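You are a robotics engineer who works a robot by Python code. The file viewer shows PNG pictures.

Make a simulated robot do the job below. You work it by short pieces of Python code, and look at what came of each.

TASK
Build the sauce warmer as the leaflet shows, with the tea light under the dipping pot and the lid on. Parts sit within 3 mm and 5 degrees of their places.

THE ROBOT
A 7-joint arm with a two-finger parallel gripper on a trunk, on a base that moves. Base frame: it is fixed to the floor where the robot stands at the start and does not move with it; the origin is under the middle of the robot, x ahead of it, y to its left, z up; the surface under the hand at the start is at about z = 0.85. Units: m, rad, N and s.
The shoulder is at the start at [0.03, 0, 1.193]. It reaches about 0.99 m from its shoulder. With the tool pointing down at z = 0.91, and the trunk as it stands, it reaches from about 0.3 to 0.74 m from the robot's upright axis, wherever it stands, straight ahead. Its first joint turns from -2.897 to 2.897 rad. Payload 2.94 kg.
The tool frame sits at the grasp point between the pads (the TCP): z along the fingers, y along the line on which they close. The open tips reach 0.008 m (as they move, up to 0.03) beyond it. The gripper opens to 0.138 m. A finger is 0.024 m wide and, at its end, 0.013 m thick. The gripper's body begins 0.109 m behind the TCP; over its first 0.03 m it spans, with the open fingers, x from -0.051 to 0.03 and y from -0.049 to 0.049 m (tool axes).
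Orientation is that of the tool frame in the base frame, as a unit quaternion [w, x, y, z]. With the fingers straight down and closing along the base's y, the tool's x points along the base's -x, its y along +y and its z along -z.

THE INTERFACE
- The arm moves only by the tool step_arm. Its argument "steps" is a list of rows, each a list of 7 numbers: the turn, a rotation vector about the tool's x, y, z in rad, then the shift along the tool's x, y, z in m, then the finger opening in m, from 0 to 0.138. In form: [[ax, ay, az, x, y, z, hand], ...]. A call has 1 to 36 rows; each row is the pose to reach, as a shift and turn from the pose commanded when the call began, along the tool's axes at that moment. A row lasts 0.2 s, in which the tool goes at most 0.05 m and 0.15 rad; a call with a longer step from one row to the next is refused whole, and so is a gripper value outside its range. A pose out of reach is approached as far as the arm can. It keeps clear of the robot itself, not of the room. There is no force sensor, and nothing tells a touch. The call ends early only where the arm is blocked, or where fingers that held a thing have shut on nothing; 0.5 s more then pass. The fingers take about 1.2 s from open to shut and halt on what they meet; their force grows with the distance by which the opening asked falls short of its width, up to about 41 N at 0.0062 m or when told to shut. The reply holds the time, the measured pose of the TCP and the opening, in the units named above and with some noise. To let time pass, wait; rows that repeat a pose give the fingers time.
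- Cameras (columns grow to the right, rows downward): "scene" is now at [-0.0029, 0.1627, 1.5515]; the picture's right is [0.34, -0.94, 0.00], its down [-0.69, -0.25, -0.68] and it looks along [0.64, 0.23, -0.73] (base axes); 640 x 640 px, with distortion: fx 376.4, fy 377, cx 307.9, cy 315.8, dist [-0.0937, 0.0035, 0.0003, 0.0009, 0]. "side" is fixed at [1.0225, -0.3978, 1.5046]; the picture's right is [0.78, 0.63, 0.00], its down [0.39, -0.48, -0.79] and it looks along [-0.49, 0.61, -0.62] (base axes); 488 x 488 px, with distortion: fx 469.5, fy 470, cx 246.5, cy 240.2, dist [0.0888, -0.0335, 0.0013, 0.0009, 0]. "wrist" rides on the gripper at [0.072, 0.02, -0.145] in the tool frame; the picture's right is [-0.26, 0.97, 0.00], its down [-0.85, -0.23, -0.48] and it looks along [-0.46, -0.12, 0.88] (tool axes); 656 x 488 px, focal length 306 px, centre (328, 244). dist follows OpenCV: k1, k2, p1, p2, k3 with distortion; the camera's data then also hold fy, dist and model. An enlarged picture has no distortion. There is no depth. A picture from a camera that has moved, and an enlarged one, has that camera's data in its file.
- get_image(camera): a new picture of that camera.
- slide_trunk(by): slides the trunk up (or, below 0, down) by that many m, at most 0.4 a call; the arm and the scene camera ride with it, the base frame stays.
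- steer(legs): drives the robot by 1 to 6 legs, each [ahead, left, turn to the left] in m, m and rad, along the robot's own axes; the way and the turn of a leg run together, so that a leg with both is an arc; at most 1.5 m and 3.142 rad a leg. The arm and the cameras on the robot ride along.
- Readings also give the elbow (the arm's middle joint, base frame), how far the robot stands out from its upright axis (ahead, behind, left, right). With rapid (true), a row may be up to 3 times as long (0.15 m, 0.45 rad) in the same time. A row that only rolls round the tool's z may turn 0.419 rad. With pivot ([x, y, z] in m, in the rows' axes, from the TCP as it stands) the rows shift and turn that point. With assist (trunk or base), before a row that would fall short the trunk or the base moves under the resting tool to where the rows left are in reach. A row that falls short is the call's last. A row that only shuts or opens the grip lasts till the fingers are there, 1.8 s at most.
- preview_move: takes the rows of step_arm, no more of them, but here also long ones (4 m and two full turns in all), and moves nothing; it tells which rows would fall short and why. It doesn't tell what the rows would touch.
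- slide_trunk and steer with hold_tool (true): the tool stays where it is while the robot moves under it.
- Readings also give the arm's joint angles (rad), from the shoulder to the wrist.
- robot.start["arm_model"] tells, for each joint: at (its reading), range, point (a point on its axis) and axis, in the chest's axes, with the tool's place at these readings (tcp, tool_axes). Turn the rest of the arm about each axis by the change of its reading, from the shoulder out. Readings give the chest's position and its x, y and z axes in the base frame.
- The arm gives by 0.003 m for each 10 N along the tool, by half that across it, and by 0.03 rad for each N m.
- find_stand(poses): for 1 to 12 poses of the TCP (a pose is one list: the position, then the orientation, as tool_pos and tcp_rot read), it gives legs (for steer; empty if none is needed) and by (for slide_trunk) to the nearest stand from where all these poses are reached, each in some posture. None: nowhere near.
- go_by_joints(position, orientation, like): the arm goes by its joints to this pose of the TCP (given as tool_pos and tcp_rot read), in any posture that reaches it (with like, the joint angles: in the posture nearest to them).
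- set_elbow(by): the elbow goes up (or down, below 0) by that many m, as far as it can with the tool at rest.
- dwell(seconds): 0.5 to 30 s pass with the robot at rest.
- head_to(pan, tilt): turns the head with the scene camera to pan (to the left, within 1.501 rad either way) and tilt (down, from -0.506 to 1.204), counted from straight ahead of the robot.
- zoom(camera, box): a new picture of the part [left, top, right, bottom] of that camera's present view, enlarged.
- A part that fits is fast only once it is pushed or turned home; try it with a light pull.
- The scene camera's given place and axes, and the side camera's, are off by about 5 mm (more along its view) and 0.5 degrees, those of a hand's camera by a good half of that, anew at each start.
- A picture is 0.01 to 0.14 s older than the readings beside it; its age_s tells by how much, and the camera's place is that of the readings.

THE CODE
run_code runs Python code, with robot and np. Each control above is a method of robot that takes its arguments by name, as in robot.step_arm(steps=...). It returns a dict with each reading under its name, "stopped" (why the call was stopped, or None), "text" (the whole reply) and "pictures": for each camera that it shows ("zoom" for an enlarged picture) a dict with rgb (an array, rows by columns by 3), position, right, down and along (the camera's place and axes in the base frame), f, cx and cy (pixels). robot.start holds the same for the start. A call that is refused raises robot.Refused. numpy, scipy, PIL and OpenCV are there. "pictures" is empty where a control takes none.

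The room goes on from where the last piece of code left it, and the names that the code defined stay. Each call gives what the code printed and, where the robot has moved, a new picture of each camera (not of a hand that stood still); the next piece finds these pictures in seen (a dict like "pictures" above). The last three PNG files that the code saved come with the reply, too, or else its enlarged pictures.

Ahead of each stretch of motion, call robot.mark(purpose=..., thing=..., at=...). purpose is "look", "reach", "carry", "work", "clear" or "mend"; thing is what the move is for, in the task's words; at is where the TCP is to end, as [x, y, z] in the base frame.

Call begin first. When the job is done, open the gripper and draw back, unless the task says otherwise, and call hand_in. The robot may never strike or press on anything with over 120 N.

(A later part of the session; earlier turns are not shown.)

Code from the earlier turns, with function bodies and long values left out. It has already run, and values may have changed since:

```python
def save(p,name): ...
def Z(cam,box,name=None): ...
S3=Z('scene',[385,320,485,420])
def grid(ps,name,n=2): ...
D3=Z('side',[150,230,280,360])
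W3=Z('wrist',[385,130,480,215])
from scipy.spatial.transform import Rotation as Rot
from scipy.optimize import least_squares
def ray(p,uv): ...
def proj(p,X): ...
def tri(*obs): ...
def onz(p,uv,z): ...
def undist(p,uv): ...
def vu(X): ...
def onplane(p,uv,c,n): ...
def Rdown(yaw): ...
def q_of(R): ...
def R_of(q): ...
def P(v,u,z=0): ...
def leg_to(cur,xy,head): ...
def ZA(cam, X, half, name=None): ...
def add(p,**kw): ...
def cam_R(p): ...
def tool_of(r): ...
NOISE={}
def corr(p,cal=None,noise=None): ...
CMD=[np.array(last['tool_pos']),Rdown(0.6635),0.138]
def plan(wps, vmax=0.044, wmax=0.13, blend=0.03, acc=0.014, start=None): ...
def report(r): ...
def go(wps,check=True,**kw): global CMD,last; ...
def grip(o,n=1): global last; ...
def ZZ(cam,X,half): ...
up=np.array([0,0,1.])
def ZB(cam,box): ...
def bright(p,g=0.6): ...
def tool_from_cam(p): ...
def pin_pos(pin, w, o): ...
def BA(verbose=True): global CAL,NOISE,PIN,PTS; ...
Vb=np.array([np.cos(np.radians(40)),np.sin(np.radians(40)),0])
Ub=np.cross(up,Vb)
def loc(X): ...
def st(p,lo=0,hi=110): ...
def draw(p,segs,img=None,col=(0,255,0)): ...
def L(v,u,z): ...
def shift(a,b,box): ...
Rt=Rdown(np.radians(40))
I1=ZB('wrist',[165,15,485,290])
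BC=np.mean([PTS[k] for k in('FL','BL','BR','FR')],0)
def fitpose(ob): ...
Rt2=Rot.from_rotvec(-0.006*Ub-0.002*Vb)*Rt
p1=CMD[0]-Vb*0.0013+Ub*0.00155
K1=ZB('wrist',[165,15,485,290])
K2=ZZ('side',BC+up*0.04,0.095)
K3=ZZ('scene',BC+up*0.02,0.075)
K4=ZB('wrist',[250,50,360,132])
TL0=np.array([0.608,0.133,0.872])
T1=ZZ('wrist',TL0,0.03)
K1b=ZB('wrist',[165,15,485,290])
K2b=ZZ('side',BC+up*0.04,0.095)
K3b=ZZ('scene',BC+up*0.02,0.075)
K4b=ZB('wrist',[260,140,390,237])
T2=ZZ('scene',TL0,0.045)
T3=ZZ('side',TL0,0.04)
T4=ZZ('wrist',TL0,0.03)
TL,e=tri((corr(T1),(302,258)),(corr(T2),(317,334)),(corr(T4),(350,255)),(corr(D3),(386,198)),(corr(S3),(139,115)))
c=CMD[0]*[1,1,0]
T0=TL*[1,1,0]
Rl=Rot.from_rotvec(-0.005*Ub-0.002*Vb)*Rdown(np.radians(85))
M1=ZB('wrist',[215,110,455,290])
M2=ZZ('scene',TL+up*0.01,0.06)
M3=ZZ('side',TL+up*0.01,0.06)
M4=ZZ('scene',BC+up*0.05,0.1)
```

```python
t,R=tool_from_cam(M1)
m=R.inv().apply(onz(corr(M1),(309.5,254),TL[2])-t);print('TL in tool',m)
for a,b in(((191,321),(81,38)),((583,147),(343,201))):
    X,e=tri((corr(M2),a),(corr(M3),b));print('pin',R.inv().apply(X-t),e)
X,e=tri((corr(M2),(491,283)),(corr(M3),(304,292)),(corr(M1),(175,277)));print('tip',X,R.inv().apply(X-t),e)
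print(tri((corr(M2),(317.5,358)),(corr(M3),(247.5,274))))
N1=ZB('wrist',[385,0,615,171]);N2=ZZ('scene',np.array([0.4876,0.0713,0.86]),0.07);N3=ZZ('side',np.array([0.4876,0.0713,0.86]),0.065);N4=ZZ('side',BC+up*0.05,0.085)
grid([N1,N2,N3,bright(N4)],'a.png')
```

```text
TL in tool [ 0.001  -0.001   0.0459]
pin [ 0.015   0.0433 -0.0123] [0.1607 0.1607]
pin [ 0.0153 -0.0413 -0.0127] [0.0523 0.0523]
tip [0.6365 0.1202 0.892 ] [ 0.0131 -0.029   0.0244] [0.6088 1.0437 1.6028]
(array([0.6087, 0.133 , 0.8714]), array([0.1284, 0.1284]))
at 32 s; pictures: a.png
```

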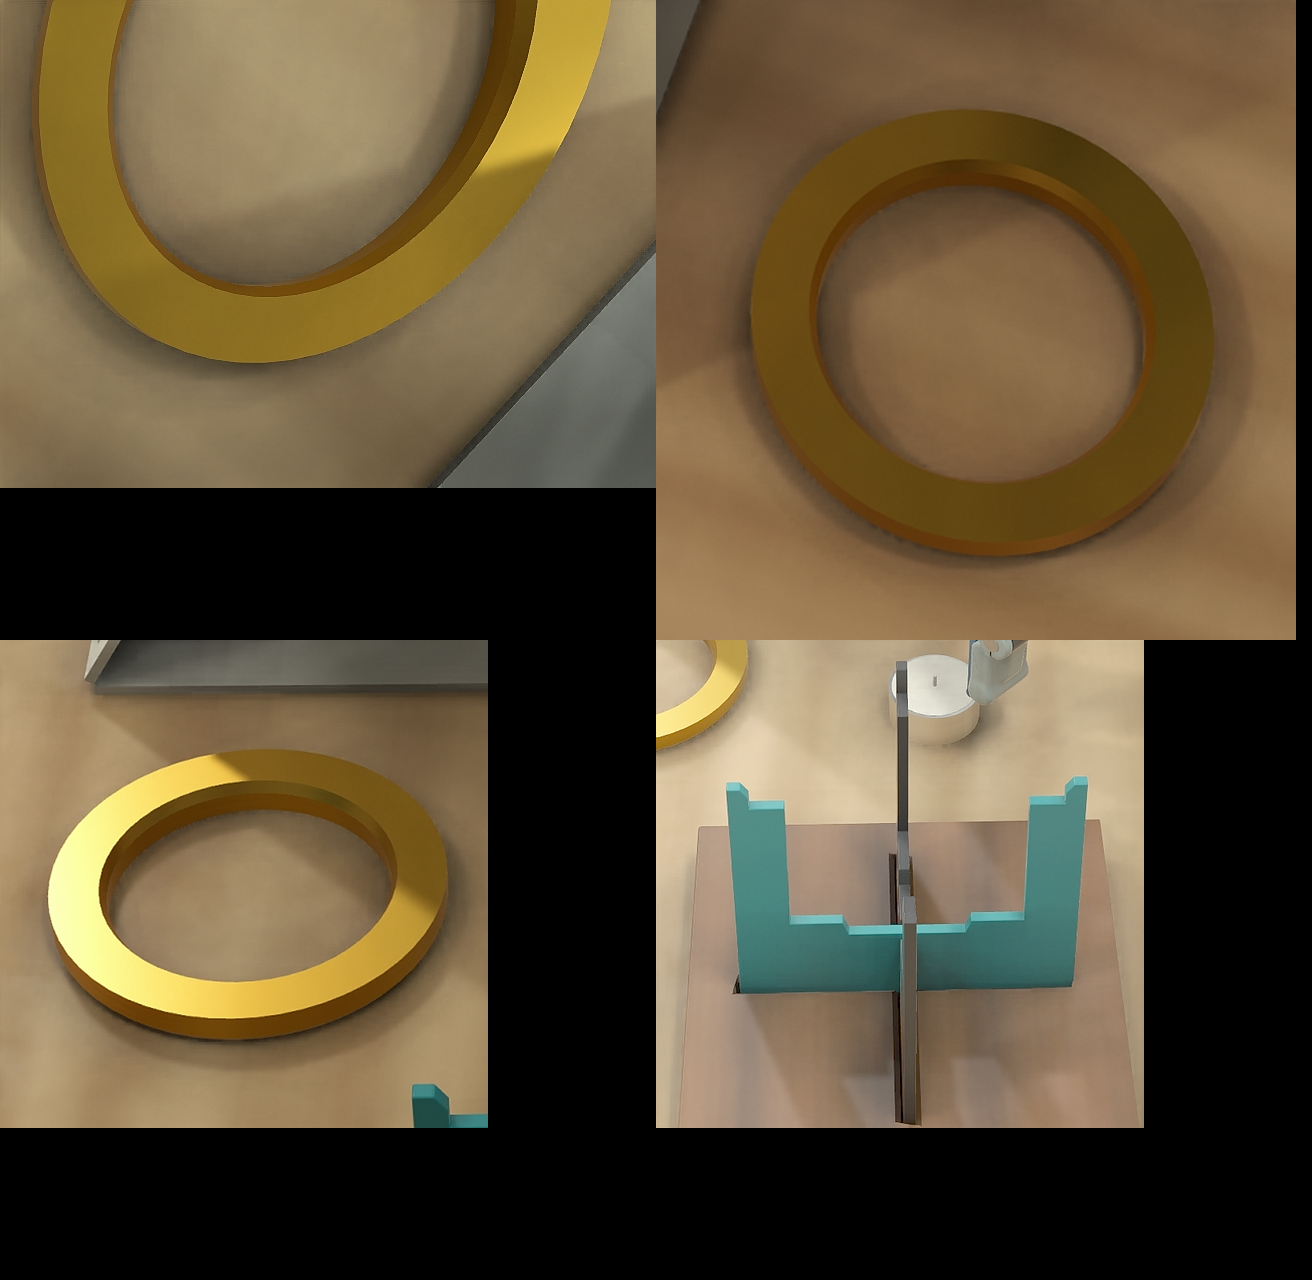

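```python
g=(CMD[0]+Rl.apply([m[0],m[1],0]))*[1,1,0]
go([(g+up*0.8845,Rl,0.052,0.02)])
grip(0.034)
O1=ZB('wrist',[215,110,455,290]);O2=ZZ('scene',TL+up*0.01,0.06);O3=ZZ('side',TL+up*0.01,0.06)
grid([O1,O2,O3],'a.png');print(tool_from_cam(O1)[0]-CMD[0])
print('teal',[loc(onplane(corr(N4),uv,L(0,-1.5,0),Ub)) for uv in((128,169),(374,165),(193,294),(310,292),(187,283),(316,281),(93,163),(409,160),(85,151),(418,146))])
print('black',loc(onplane(corr(N4),(254,283),L(0,-59.7,0),Ub)),loc(onplane(corr(N4),(246,22),L(0,59.7,0),Ub)))
```

```text
3 rows
t 33.2 stopped None pos [0.6099 0.1328 0.8849] err mm [0.2 0.4 0.4] rot err mrad [-0.3  3.6 -1.8] open 0.0526 q [-0.592, 0.75, -0.255, 1.859, 0.321, 0.569, -0.684] trunk [-0.413, 0.04]
t 33.8 stopped None pos [0.6099 0.1329 0.8848] err mm [0.2 0.5 0.3] rot err mrad [-0.3  3.6 -1.8] open 0.0379 q [-0.592, 0.75, -0.253, 1.859, 0.321, 0.569, -0.684] trunk [-0.413, 0.04]
[0.     0.0008 0.0004]
teal [array([-39.7,  -1.5,  91.6]), array([42.3, -1.5, 91.5]), array([-19.2,  -1.5,  28. ]), array([21.9, -1.5, 28. ]), array([-21.2,  -1.5,  33.9]), array([23.9, -1.5, 33.7]), array([-51.2,  -1.5,  94.7]), array([54. , -1.5, 93.6]), array([-53.6,  -1.5, 100.5]), array([ 56.7,  -1.5, 100.2])]
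black [  1.  -59.7 101.1] [  0.8  59.7 100.8]
at 34 s; pictures: scene, wrist, side, a.png
```

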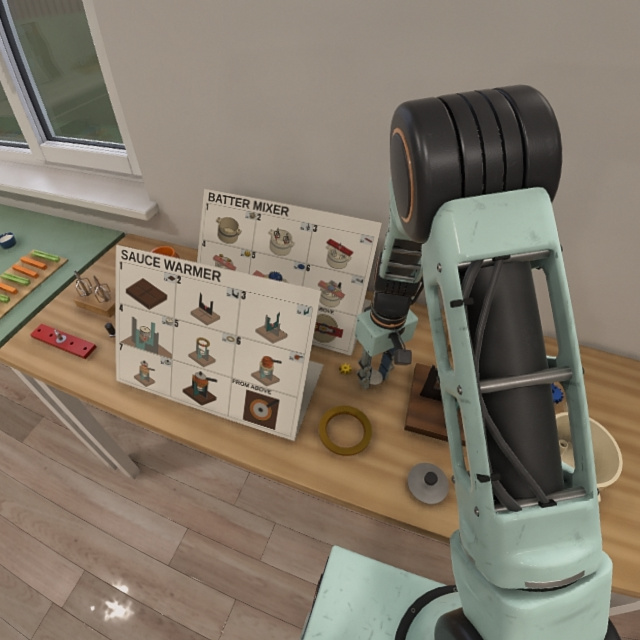

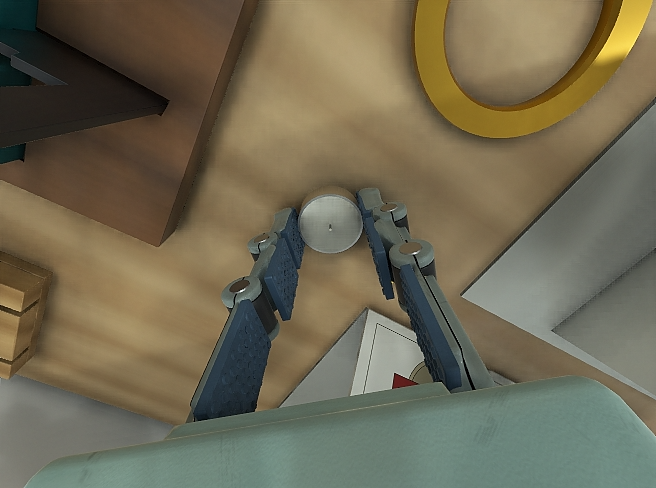

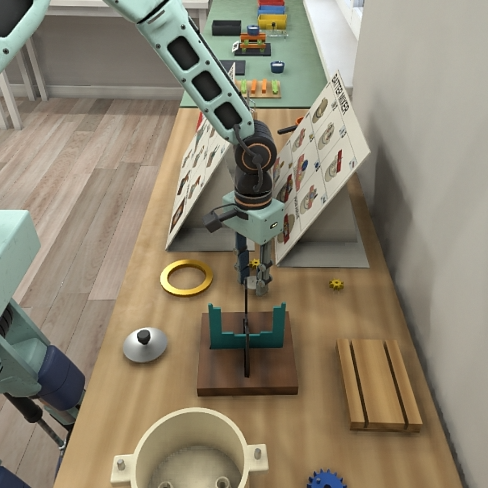

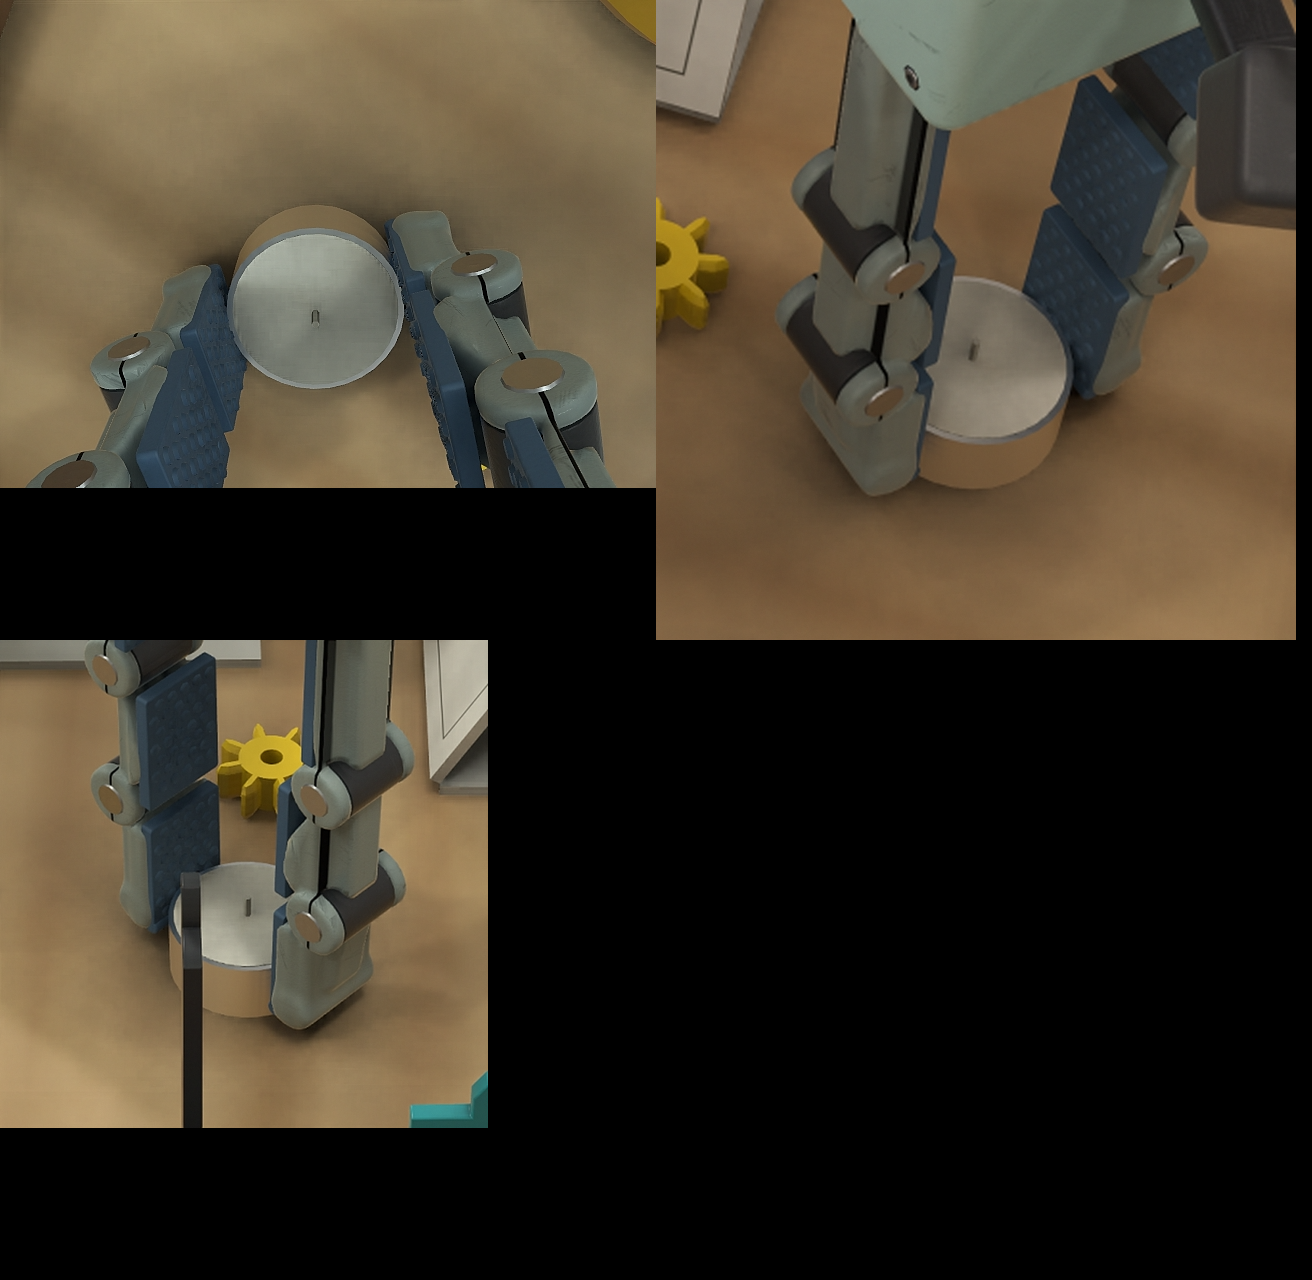

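```python
CC=L(1.1,0.3,0)*[1,1,0];pt=CC+np.array([0.0005,0.0,0])
robot.mark(purpose='carry',thing='tea light',at=(pt+up*0.9325).tolist())
go([(g+up*0.92,Rl,0.034,0.03),(g+up*1.03,Rl,0.034),(pt+up*1.035,Rl,0.034),(pt+up*0.945,Rl,0.034,0.028)],blend=0.028)
P1=ZB('wrist',[165,60,495,310]);P2=ZZ('scene',BC+up*0.05,0.08);P3=ZZ('side',BC+up*0.045,0.065)
grid([bright(P1),bright(P2),bright(P3)],'a.png');print(tool_from_cam(P1)[0]-CMD[0])
```

```text
13 rows
t 36.9 stopped None pos [0.7009 0.0009 0.9452] err mm [ 0.9 -0.3  0.2] rot err mrad [-0.3  3.6 -1.8] open 0.0379 q [-0.342, 0.546, -0.347, 2.025, 0.311, 0.616, -1.03] trunk [-0.413, 0.04]
[-0.0009  0.0005  0.0008]
at 37 s; pictures: scene, wrist, side, a.png
```

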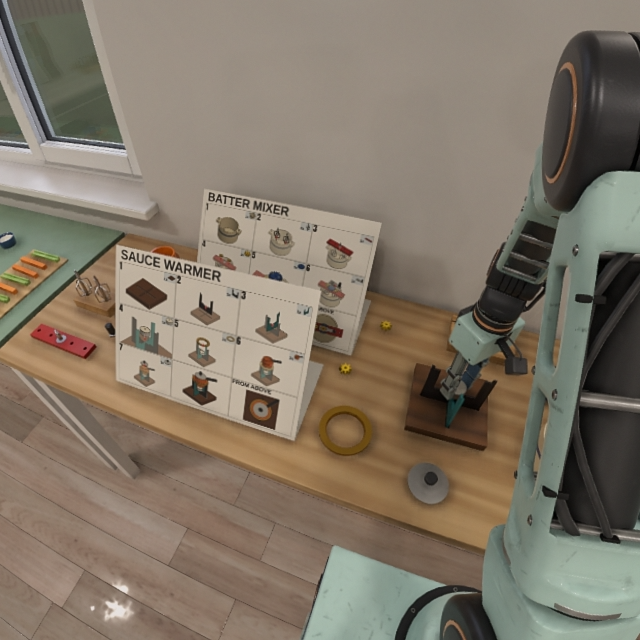

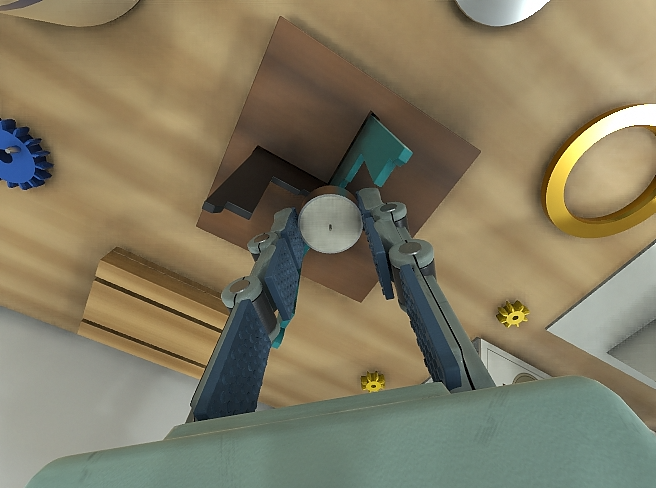

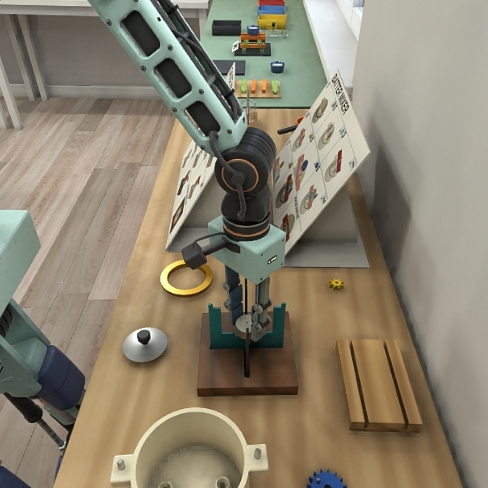

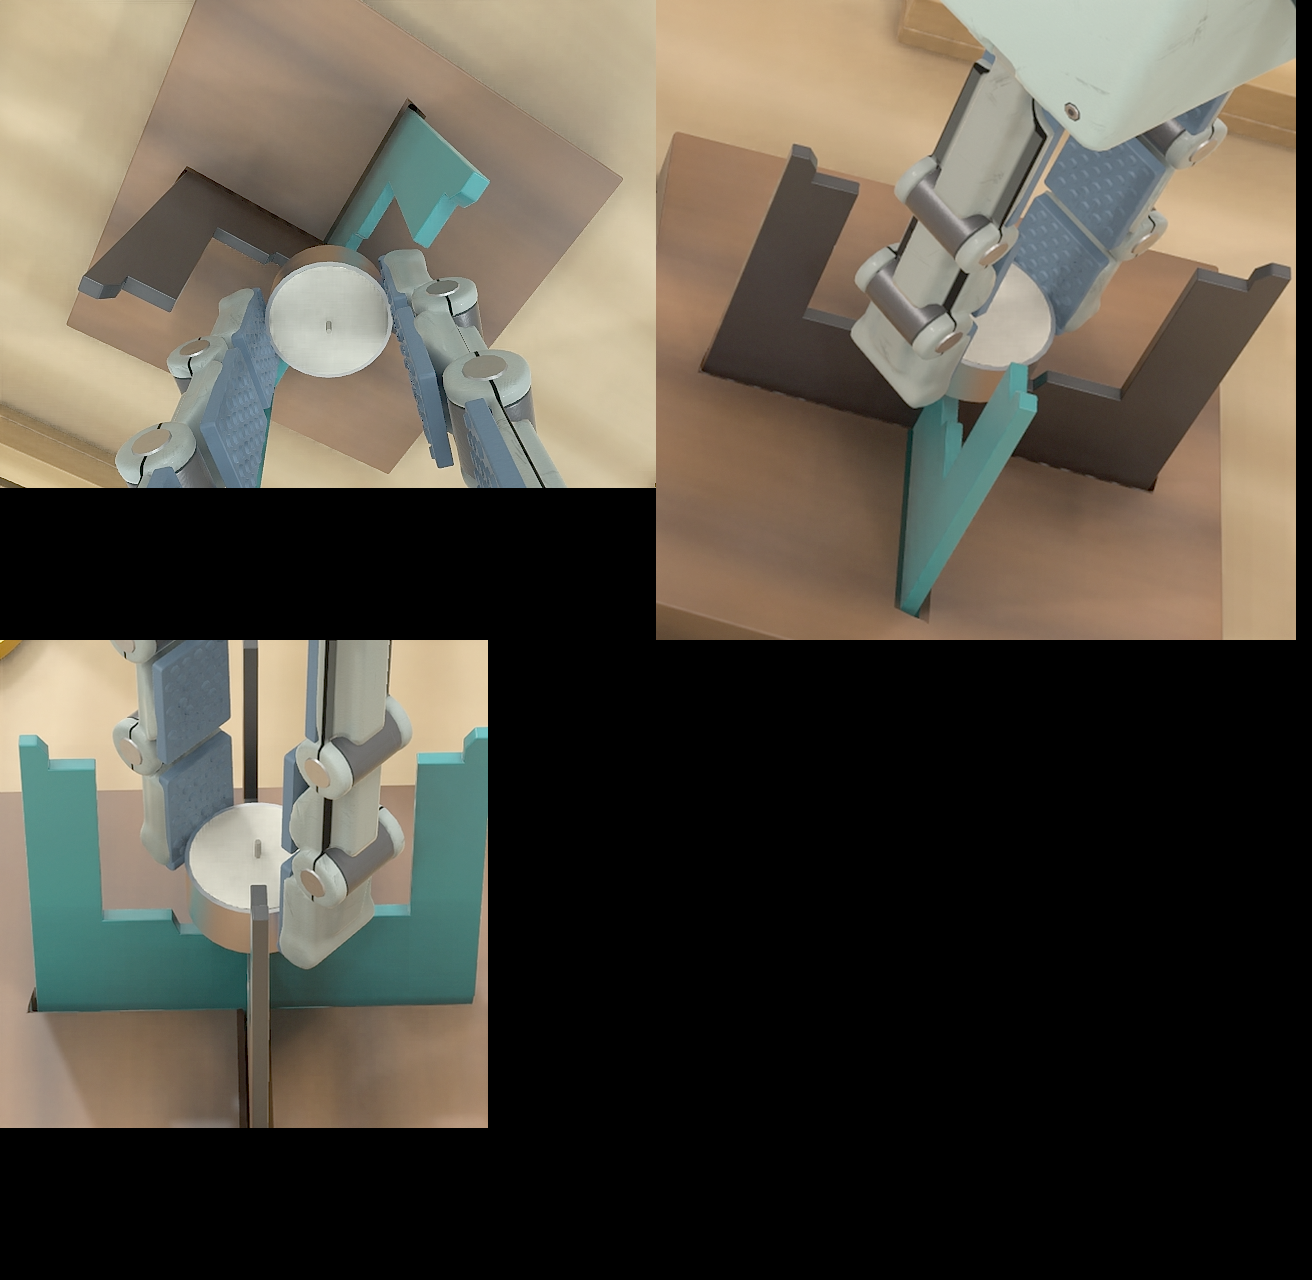

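```python
def fix_stop(p,pts):
    # small per-stop translation of a camera from known points
    key=(p['cam'],p['stop'])
    def res(x):
        q=corr(p,None,{key:x/1000});return np.r_[np.concatenate([proj(q,X)[0]-uv for X,uv in pts])/1.0,x[:3]/0.8,x[3:]/1.0]
    s=least_squares(res,np.zeros(6));NOISE[key]=s.x/1000;print(key,np.round(s.x,2),np.round(s.fun[:-6],1))
fix_stop(P1,[(PTS['FL'],(623,178)),(PTS['BR'],(66,324)),(PTS['BL'],(389,474))])
X,e=tri((corr(P1),(329,322)),(corr(P3),(257.5,216)));print(loc(X),e)
print('scene right edge',loc(onz(corr(P2),(400,318),X[2])))
print('black center',[loc(onplane(corr(P2),uv,L(-1.1,0,0),Vb)) for uv in((148,318),(465,399),(202,191),(541,277))])
from scipy.ndimage import map_coordinates,gaussian_filter
def circ(c,r,n=72,a0=0,a1=360,R=None):
    a=np.radians(np.linspace(a0,a1,n));X=np.c_[r*np.cos(a),r*np.sin(a),0*a]
    return (X if R is None else R.apply(X))+c
def edge_pts(p,X,w):
    uv=proj(corr(p),X);tg=np.gradient(uv,axis=0);nr=np.c_[tg[:,1],-tg[:,0]];nr/=np.linalg.norm(nr,axis=1)[:,None]
    im=gaussian_filter(p['rgb'].astype(float),(0.8,0.8,0));s=np.arange(-w,w+.01,0.25);out=[];H,W=im.shape[:2]
    for i,(u,n) in enumerate(zip(uv,nr)):
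        if not(w<u[0]<W-w and w<u[1]<H-w): continue
        q=u+np.outer(s,n);pr=np.stack([map_coordinates(im[...,c],[q[:,1],q[:,0]],order=1) for c in range(3)],1)
        gr=np.linalg.norm(np.gradient(pr,axis=0),axis=1);k=gr.argmax()
        if 1<k<len(s)-2 and gr[k]>0.6: out.append((i,q[k],n))
    return out
def fit_circles(ps,model,x0,ws=(10,5,3),prior=None):
    x=np.array(x0,float)
    for w in ws:
        E=[(corr(p),j,edge_pts(p,X,w)) for p in ps for j,X in enumerate(model(x))]
        E=[(q,j,np.array([e[0] for e in es]),np.array([e[1] for e in es]),np.array([e[2] for e in es])) for q,j,es in E if es]
        def res(x):
            M=model(x);r=[((proj(q,M[j][i])-pt)*n).sum(1) for q,j,i,pt,n in E]
            if prior: r.append(prior(x))
            return np.concatenate(r)
        s=least_squares(res,x,x_scale=0.001,loss='cauchy',f_scale=w/4);x=s.x
    print('fit',x,'med res',np.median(np.abs(s.fun)),len(s.fun));return x
ringm=lambda x:[circ(x[:3],x[3]),circ(x[:3],x[4])]
xr=fit_circles([N1,N2,N3,W3],ringm,[0.4876,0.0713,0.863,0.0515,0.0385])
grid([draw(p,ringm(xr)+[circ(xr[:3]-up*0.008,xr[3])]) for p in(N1,N2,N3,W3)],'a.png')
```

```text
('wrist', 19) [-0.06 -0.05 -0.17 -0.14  0.05 -0.  ] [ 0.3  0.1  0.1  0.3 -0.4 -0.6]
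[ 1.6  1.5 54.7] [0.0484 0.0484]
scene right edge [  4.3 -18.7  54.7]
black center [array([-1.1, 40.4, 33.9]), array([ -1.1, -41.3,  34.6]), array([-1.1, 41.2, 93.2]), array([ -1.1, -41. ,  92.7])]
fit [0.4895 0.071  0.8638 0.0519 0.0389] med res 0.4442884889626345 431
at 37 s; pictures: a.png
```

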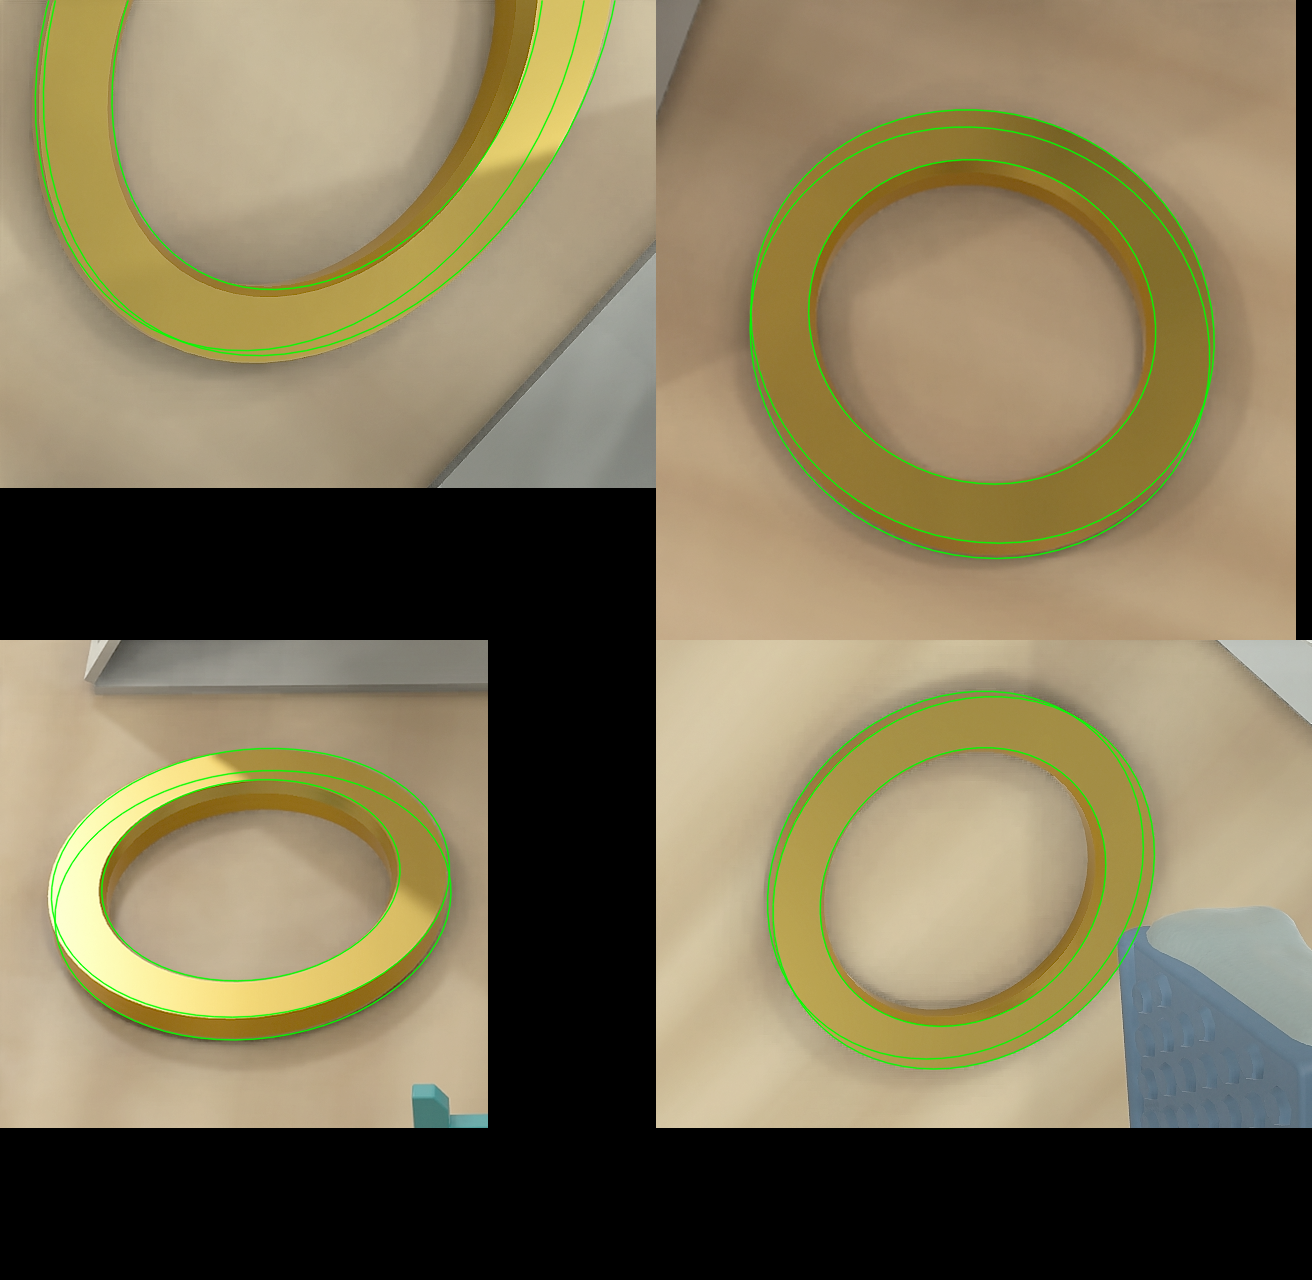

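```python
p1=CMD[0]-Vb*0.0008-Ub*0.0009
go([(p1-up*0.005,Rl,0.034,0.008),(p1-up*0.0128,Rl,0.034,0.005)],blend=0.003)
Q1=ZB('wrist',[165,60,495,310]);Q2=ZZ('scene',BC+up*0.05,0.08);Q3=ZZ('side',BC+up*0.045,0.065)
grid([bright(Q1),bright(Q2),bright(Q3)],'a.png');print(tool_from_cam(Q1)[0]-CMD[0],shift(P1,Q1,(290,280,370,370)),shift(P3,Q3,(200,170,280,245)),proj(P3,L(0,0,48))-proj(P3,L(0,0,49)))
```

```text
3 rows
t 37.7 stopped None pos [0.7002 0.0008 0.9344] err mm [0.2 0.8 2.2] rot err mrad [-0.4  0.8 -1.8] open 0.0379 q [-0.33, 0.571, -0.333, 2.026, 0.321, 0.592, -1.038] trunk [-0.413, 0.04]
[-0.0001  0.001   0.0034] [0.0132 0.0027 0.9866] [112.7747 229.9418   0.8168] [[0.0065 2.5356]]
at 38 s; pictures: scene, wrist, side, a.png
```

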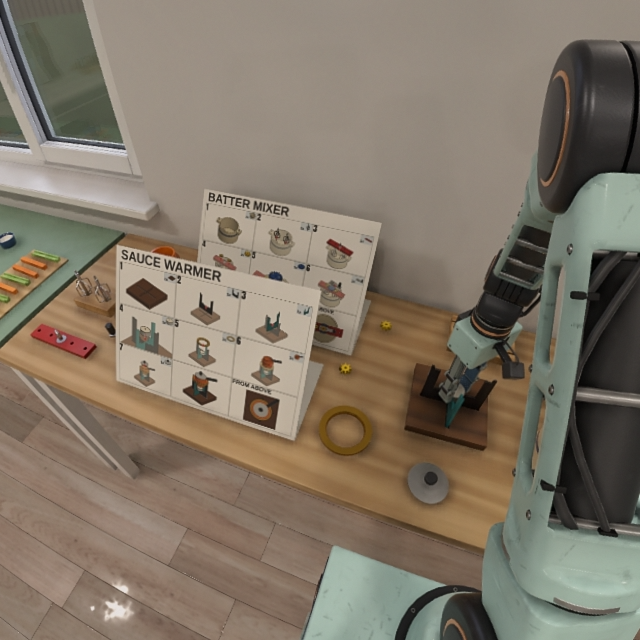

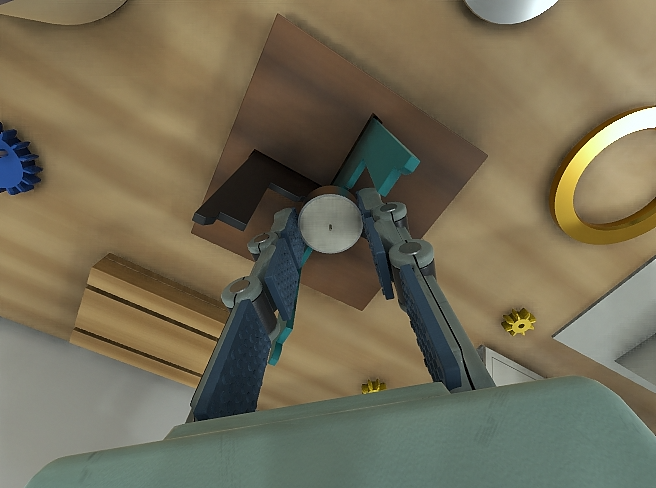

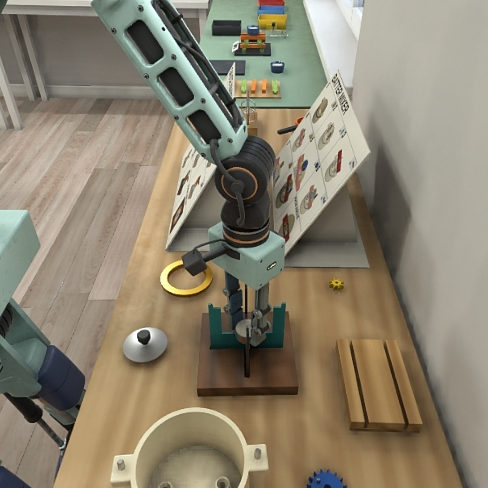

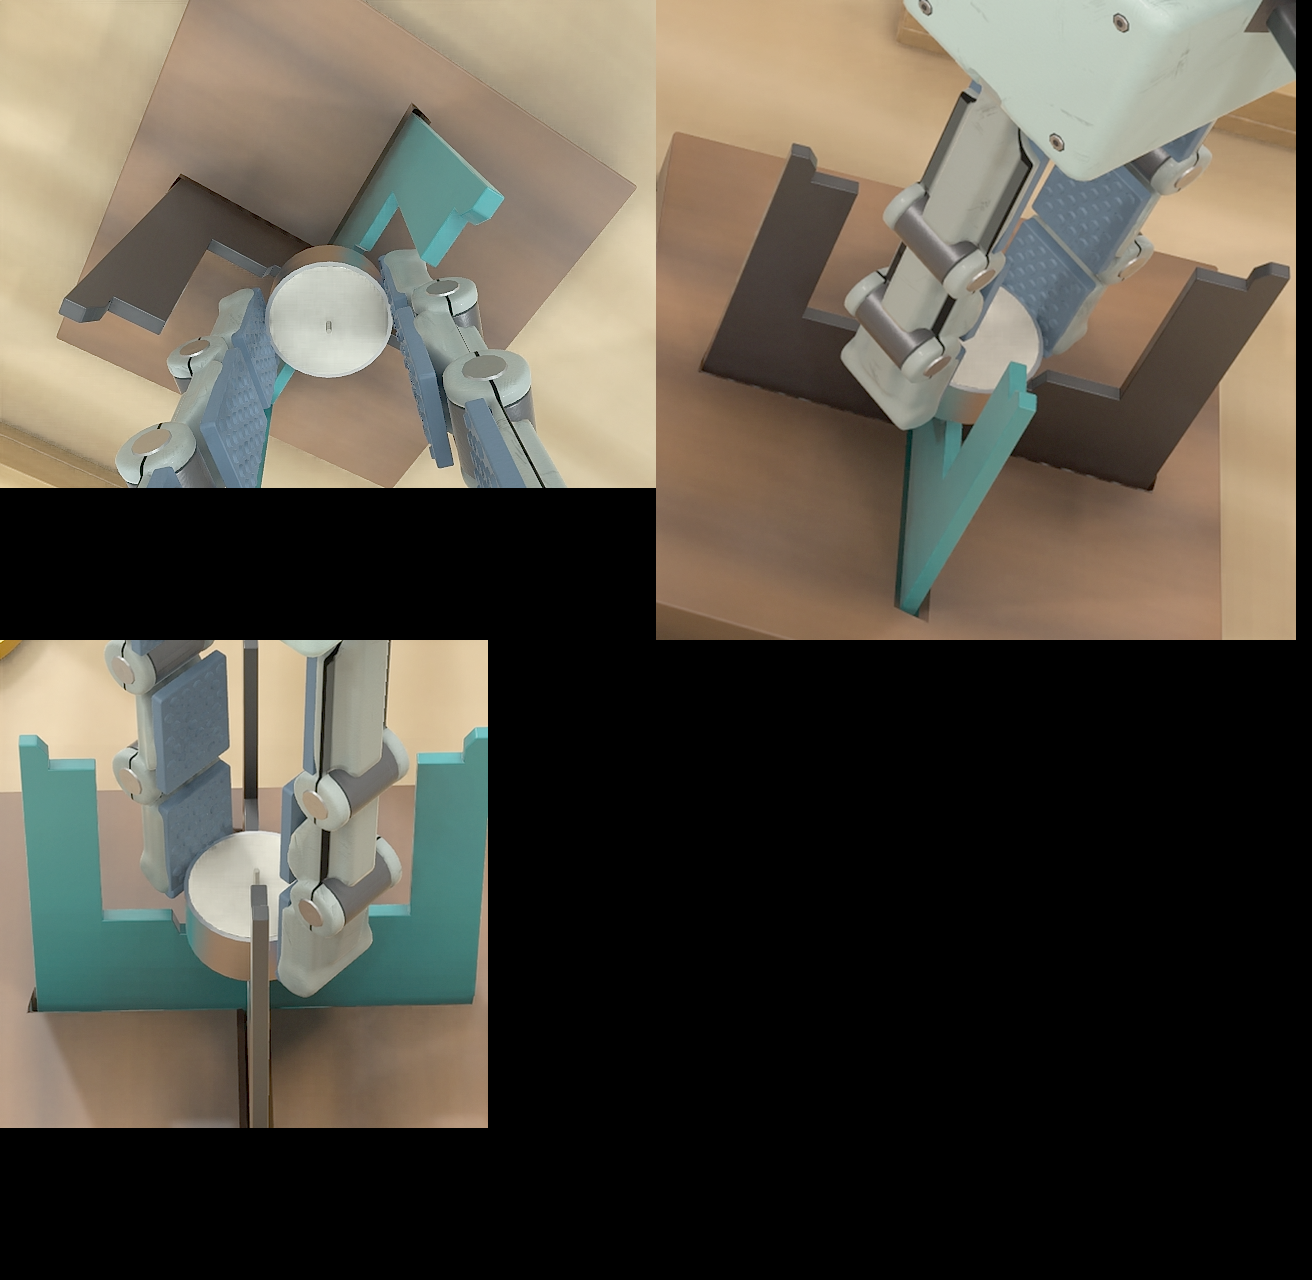

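```python
c=CMD[0]*[1,1,0];RG=np.array([0.4893,0.0708,0])
robot.mark(purpose='clear',thing='tea light',at=(c+up*1.03).tolist())
go([(CMD[0]+up*0.002,Rl,0.054)])
Rr=Rot.from_rotvec([0,-0.003,0])*Rl
robot.mark(purpose='reach',thing='ring',at=(RG+up*0.875).tolist())
go([(c+up*0.97,Rl,0.056,0.03),(c+up*1.035,Rl,0.07),(RG*0.6+c*0.4+up*1.03,Rr,0.11),(RG+up*0.96,Rr,0.12),(RG+up*0.893,Rr,0.12,0.03)],blend=0.028)
R1=ZB('wrist',[140,80,520,360]);R2=ZZ('scene',RG+up*0.875,0.09);R3=ZZ('side',RG+up*0.875,0.085);R4=ZZ('side',BC+up*0.045,0.065)
grid([R1,R2,R3,bright(R4)],'a.png');print(tool_from_cam(R1)[0]-CMD[0],(tool_from_cam(R1)[1]*Rdown(np.radians(85)).inv()).as_rotvec())
```

```text
2 rows
t 38.8 stopped None pos [0.6999 0.0003 0.934 ] err mm [-0.1  0.3 -0.2] rot err mrad [-0.3  3.6 -1.8] open 0.0541 q [-0.33, 0.569, -0.333, 2.03, 0.321, 0.59, -1.038] trunk [-0.413, 0.04]
13 rows
t 41.7 stopped None pos [0.4908 0.0712 0.8914] err mm [ 1.5  0.4 -1.6] rot err mrad [-1.9  2.5  3.8] open 0.1181 q [-0.757, 0.569, -0.185, 2.225, 0.271, 0.365, -0.473] trunk [-0.413, 0.04]
[-0.0007  0.0022 -0.0004] [ 0.0011 -0.0044  0.0013]
at 42 s; pictures: scene, wrist, side, a.png
```

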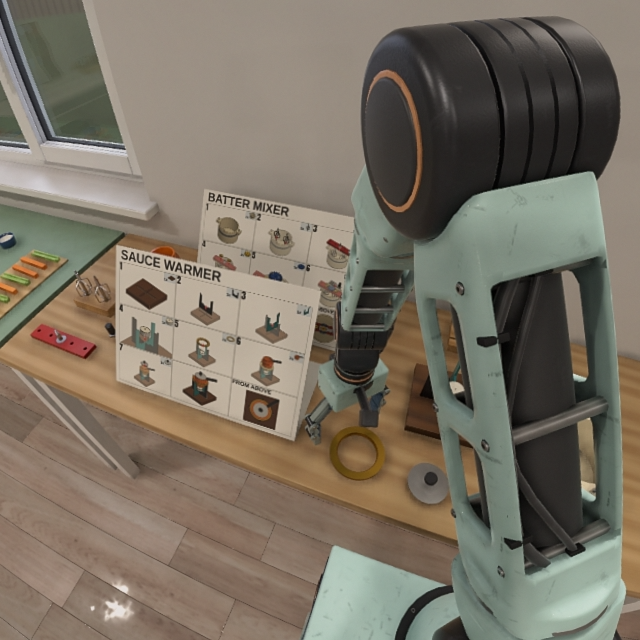

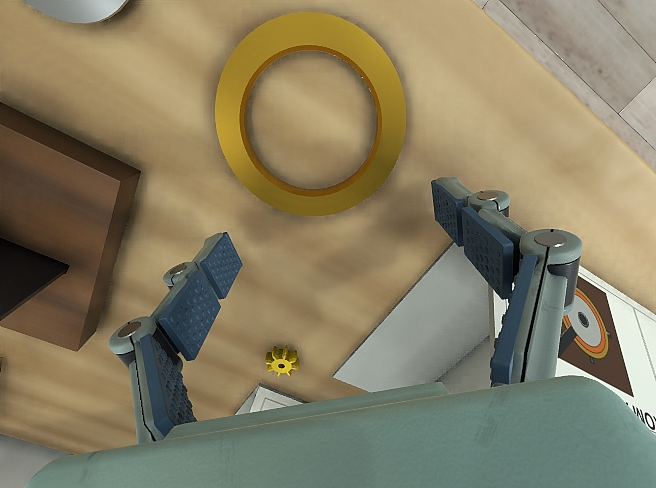

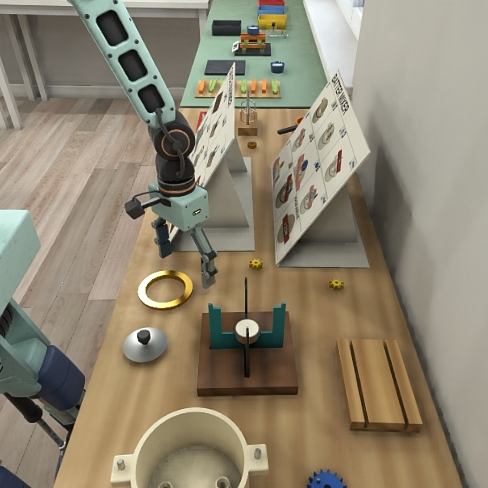

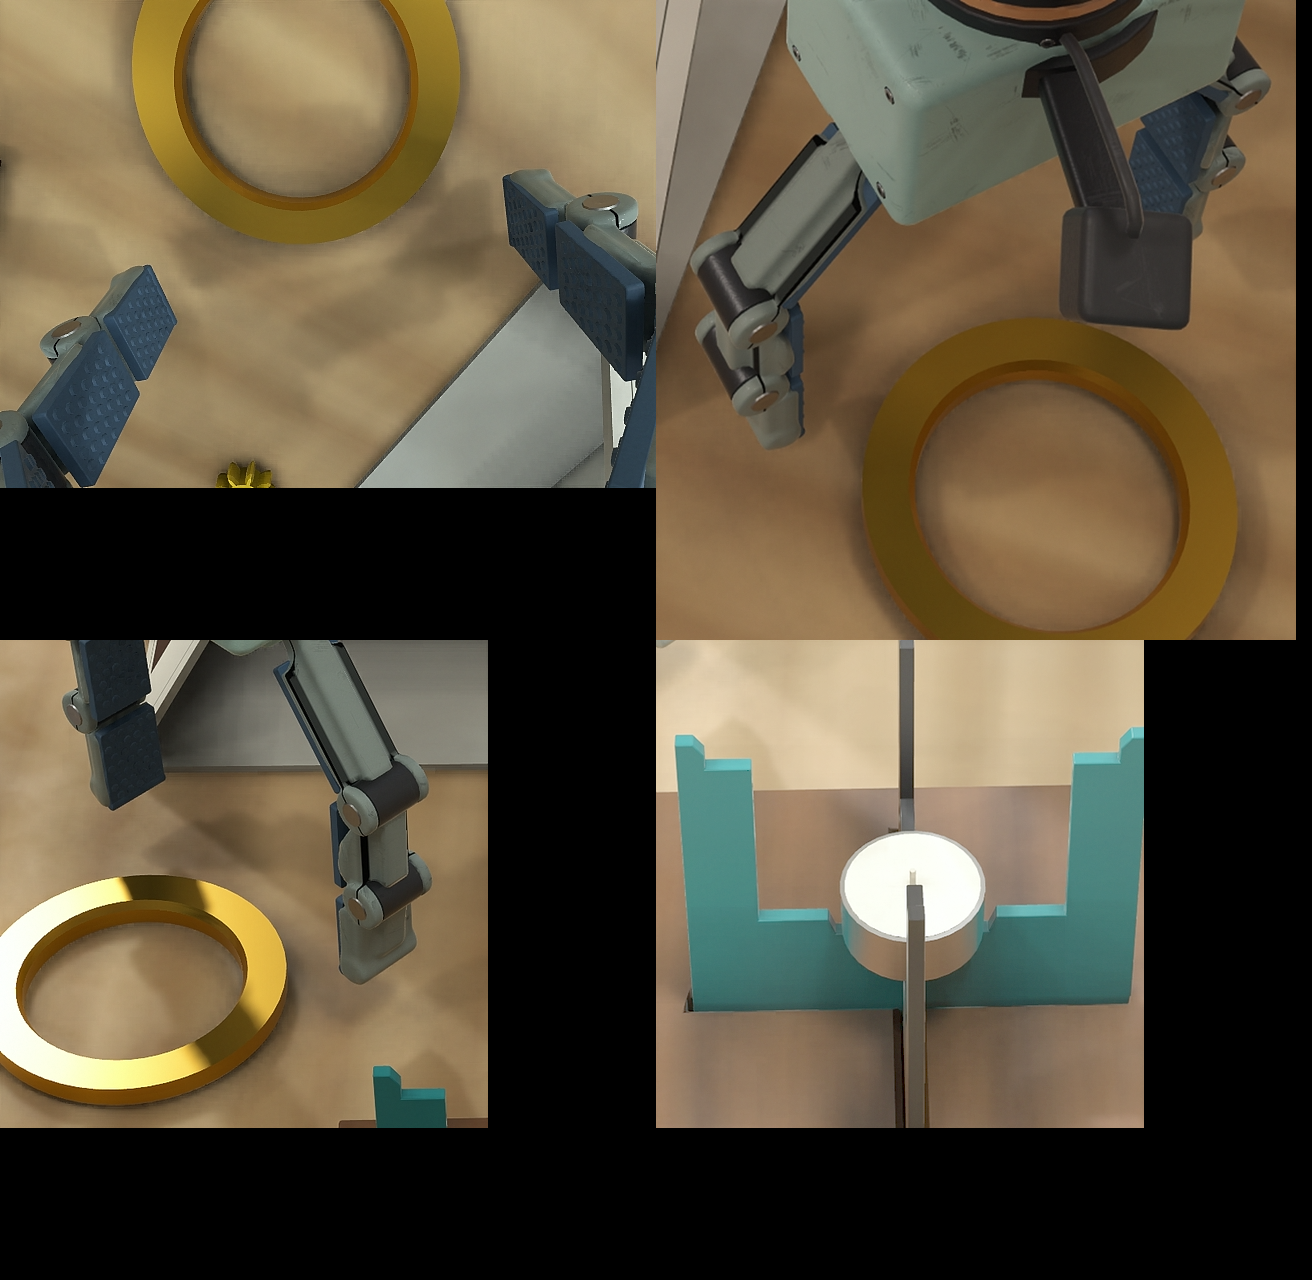

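```python
R5=ZB('wrist',[150,0,480,246])
c0=onz(corr(R5),(320,240),0.8638);print(c0)
R6=ZZ('scene',c0,0.07);R7=ZZ('side',c0,0.065)
xr2=fit_circles([R5,R6,R7],ringm,[*c0,0.0519,0.0389],ws=(16,10,5,3))
rm2=lambda x:[circ(np.r_[x[:2],0.8638],0.0519),circ(np.r_[x[:2],0.8638],0.0389)]
for p in (R5,R6,R7): fit_circles([p],rm2,xr2[:2])
grid([draw(p,ringm(xr2)) for p in(R5,R6,R7)],'a.png');print(xr2[:3]-xr[:3],vu(xr2[:3]))
t,R=tool_from_cam(R1)
ps=[]
for a,b,w in(((107,400),(76,72),(599,202)),((571,176),(359,271),(65,330))):
    X,e=tri((corr(R2),a),(corr(R3),b));ps.append(X);print('pin',X,R.inv().apply(X-t),e)
print('tcp from pins',np.mean(ps,0)-R.apply([0.0132,0,0]))
X,e=tri((corr(R2),(148,434)),(corr(R3),(112,171)),(corr(R1),(504,176)));print('tip+',X,R.inv().apply(X-t),e)
X,e=tri((corr(R3),(339,329)),(corr(R1),(149,266)));print('tip-',X,R.inv().apply(X-t),e)
```

```text
[0.4798 0.0178 0.8638]
fit [0.4791 0.0159 0.8646 0.0501 0.0385] med res 1.027040790783913 67
fit [0.4778 0.0156] med res 0.8231987275857249 21
fit [0.4794 0.0141] med res 0.5516604148597244 7
fit [0.4778 0.0171] med res 0.9271288130044896 20
[-0.0104 -0.0551  0.0007] [ 0.3873 -0.2824  0.8646]
pin [0.4145 0.0663 0.9176] [ 0.013   0.0732 -0.0253] [0.0539 0.0539]
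pin [0.5608 0.0529 0.9172] [ 0.0138 -0.0738 -0.0244] [0.0019 0.0019]
tcp from pins [0.4888 0.0728 0.9174]
tip+ [0.4281 0.0658 0.8807] [0.0124 0.0597 0.0116] [0.5103 0.8443 0.4253]
tip- [0.5471 0.0556 0.8818] [ 0.0123 -0.0597  0.011 ] [0.3441 0.3441]
at 42 s; pictures: a.png
```

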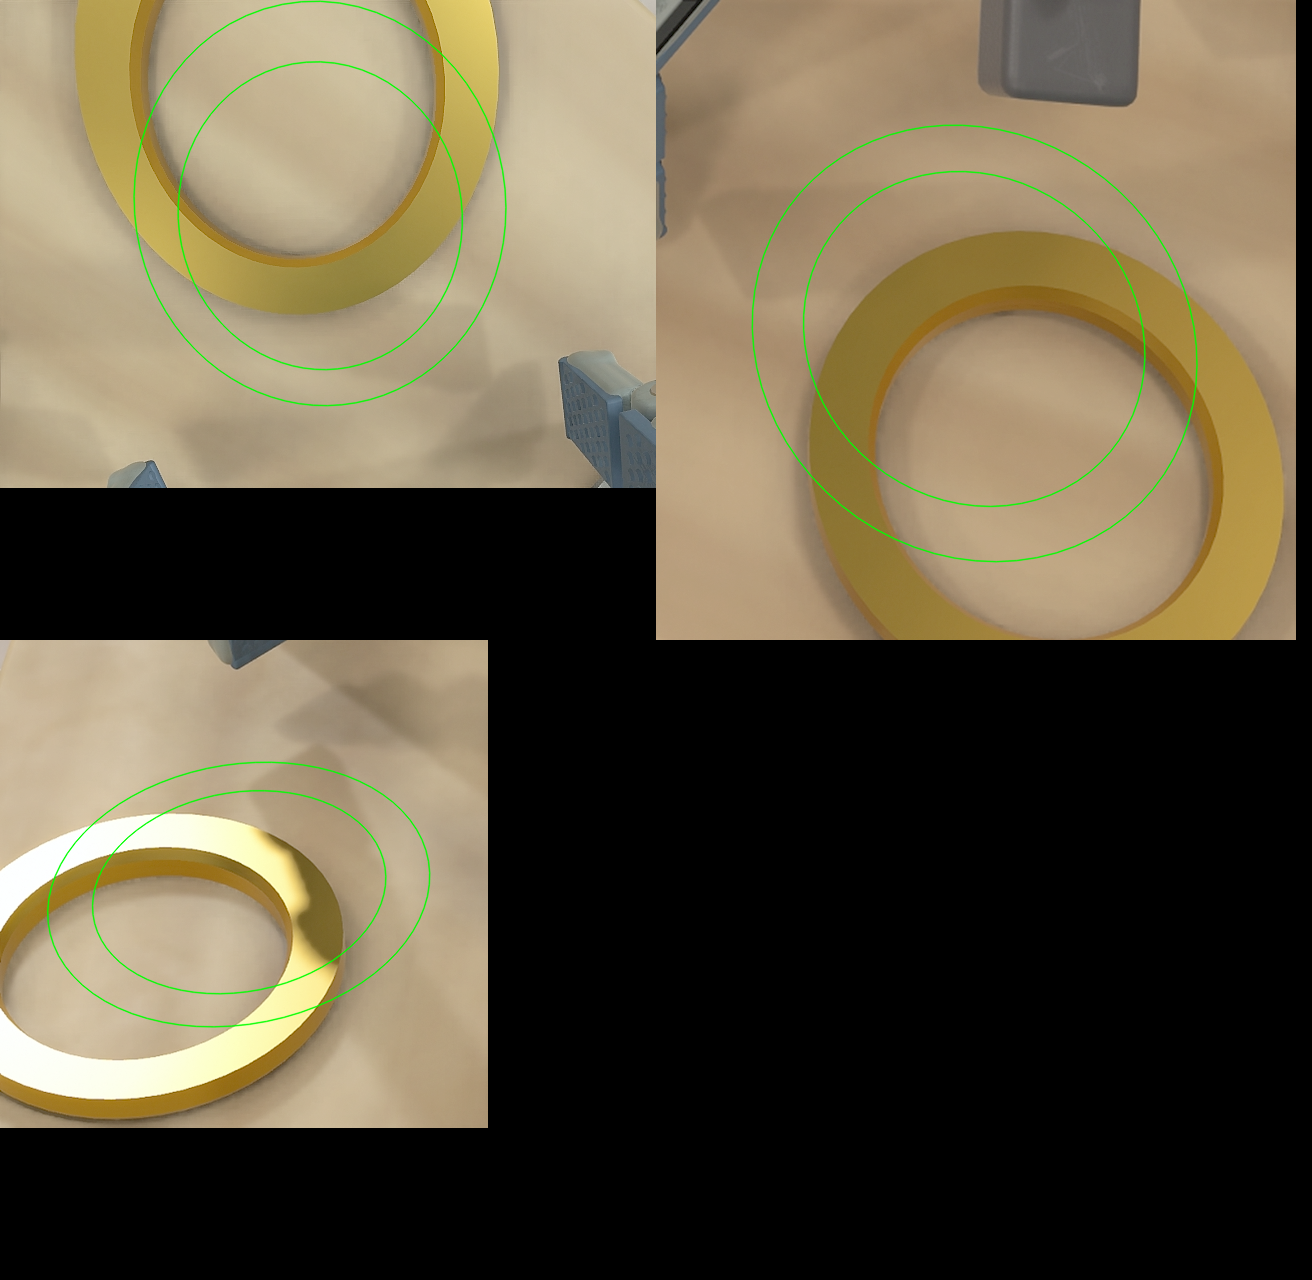

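```python
import time
a1=robot.get_image(camera='side')['pictures']['side'];time.sleep(1.0)
a2=robot.get_image(camera='side')['pictures']['side'];a3=robot.get_image(camera='scene')['pictures']['scene'];a4=robot.get_image(camera='wrist')['pictures']['wrist']
grid([a1,a2,a3,a4],'a.png');print(shift(a1,a2,(120,275,185,325)))
```

```text
[ 0.001  -0.0005  0.9998]
at 42 s; pictures: a.png
```

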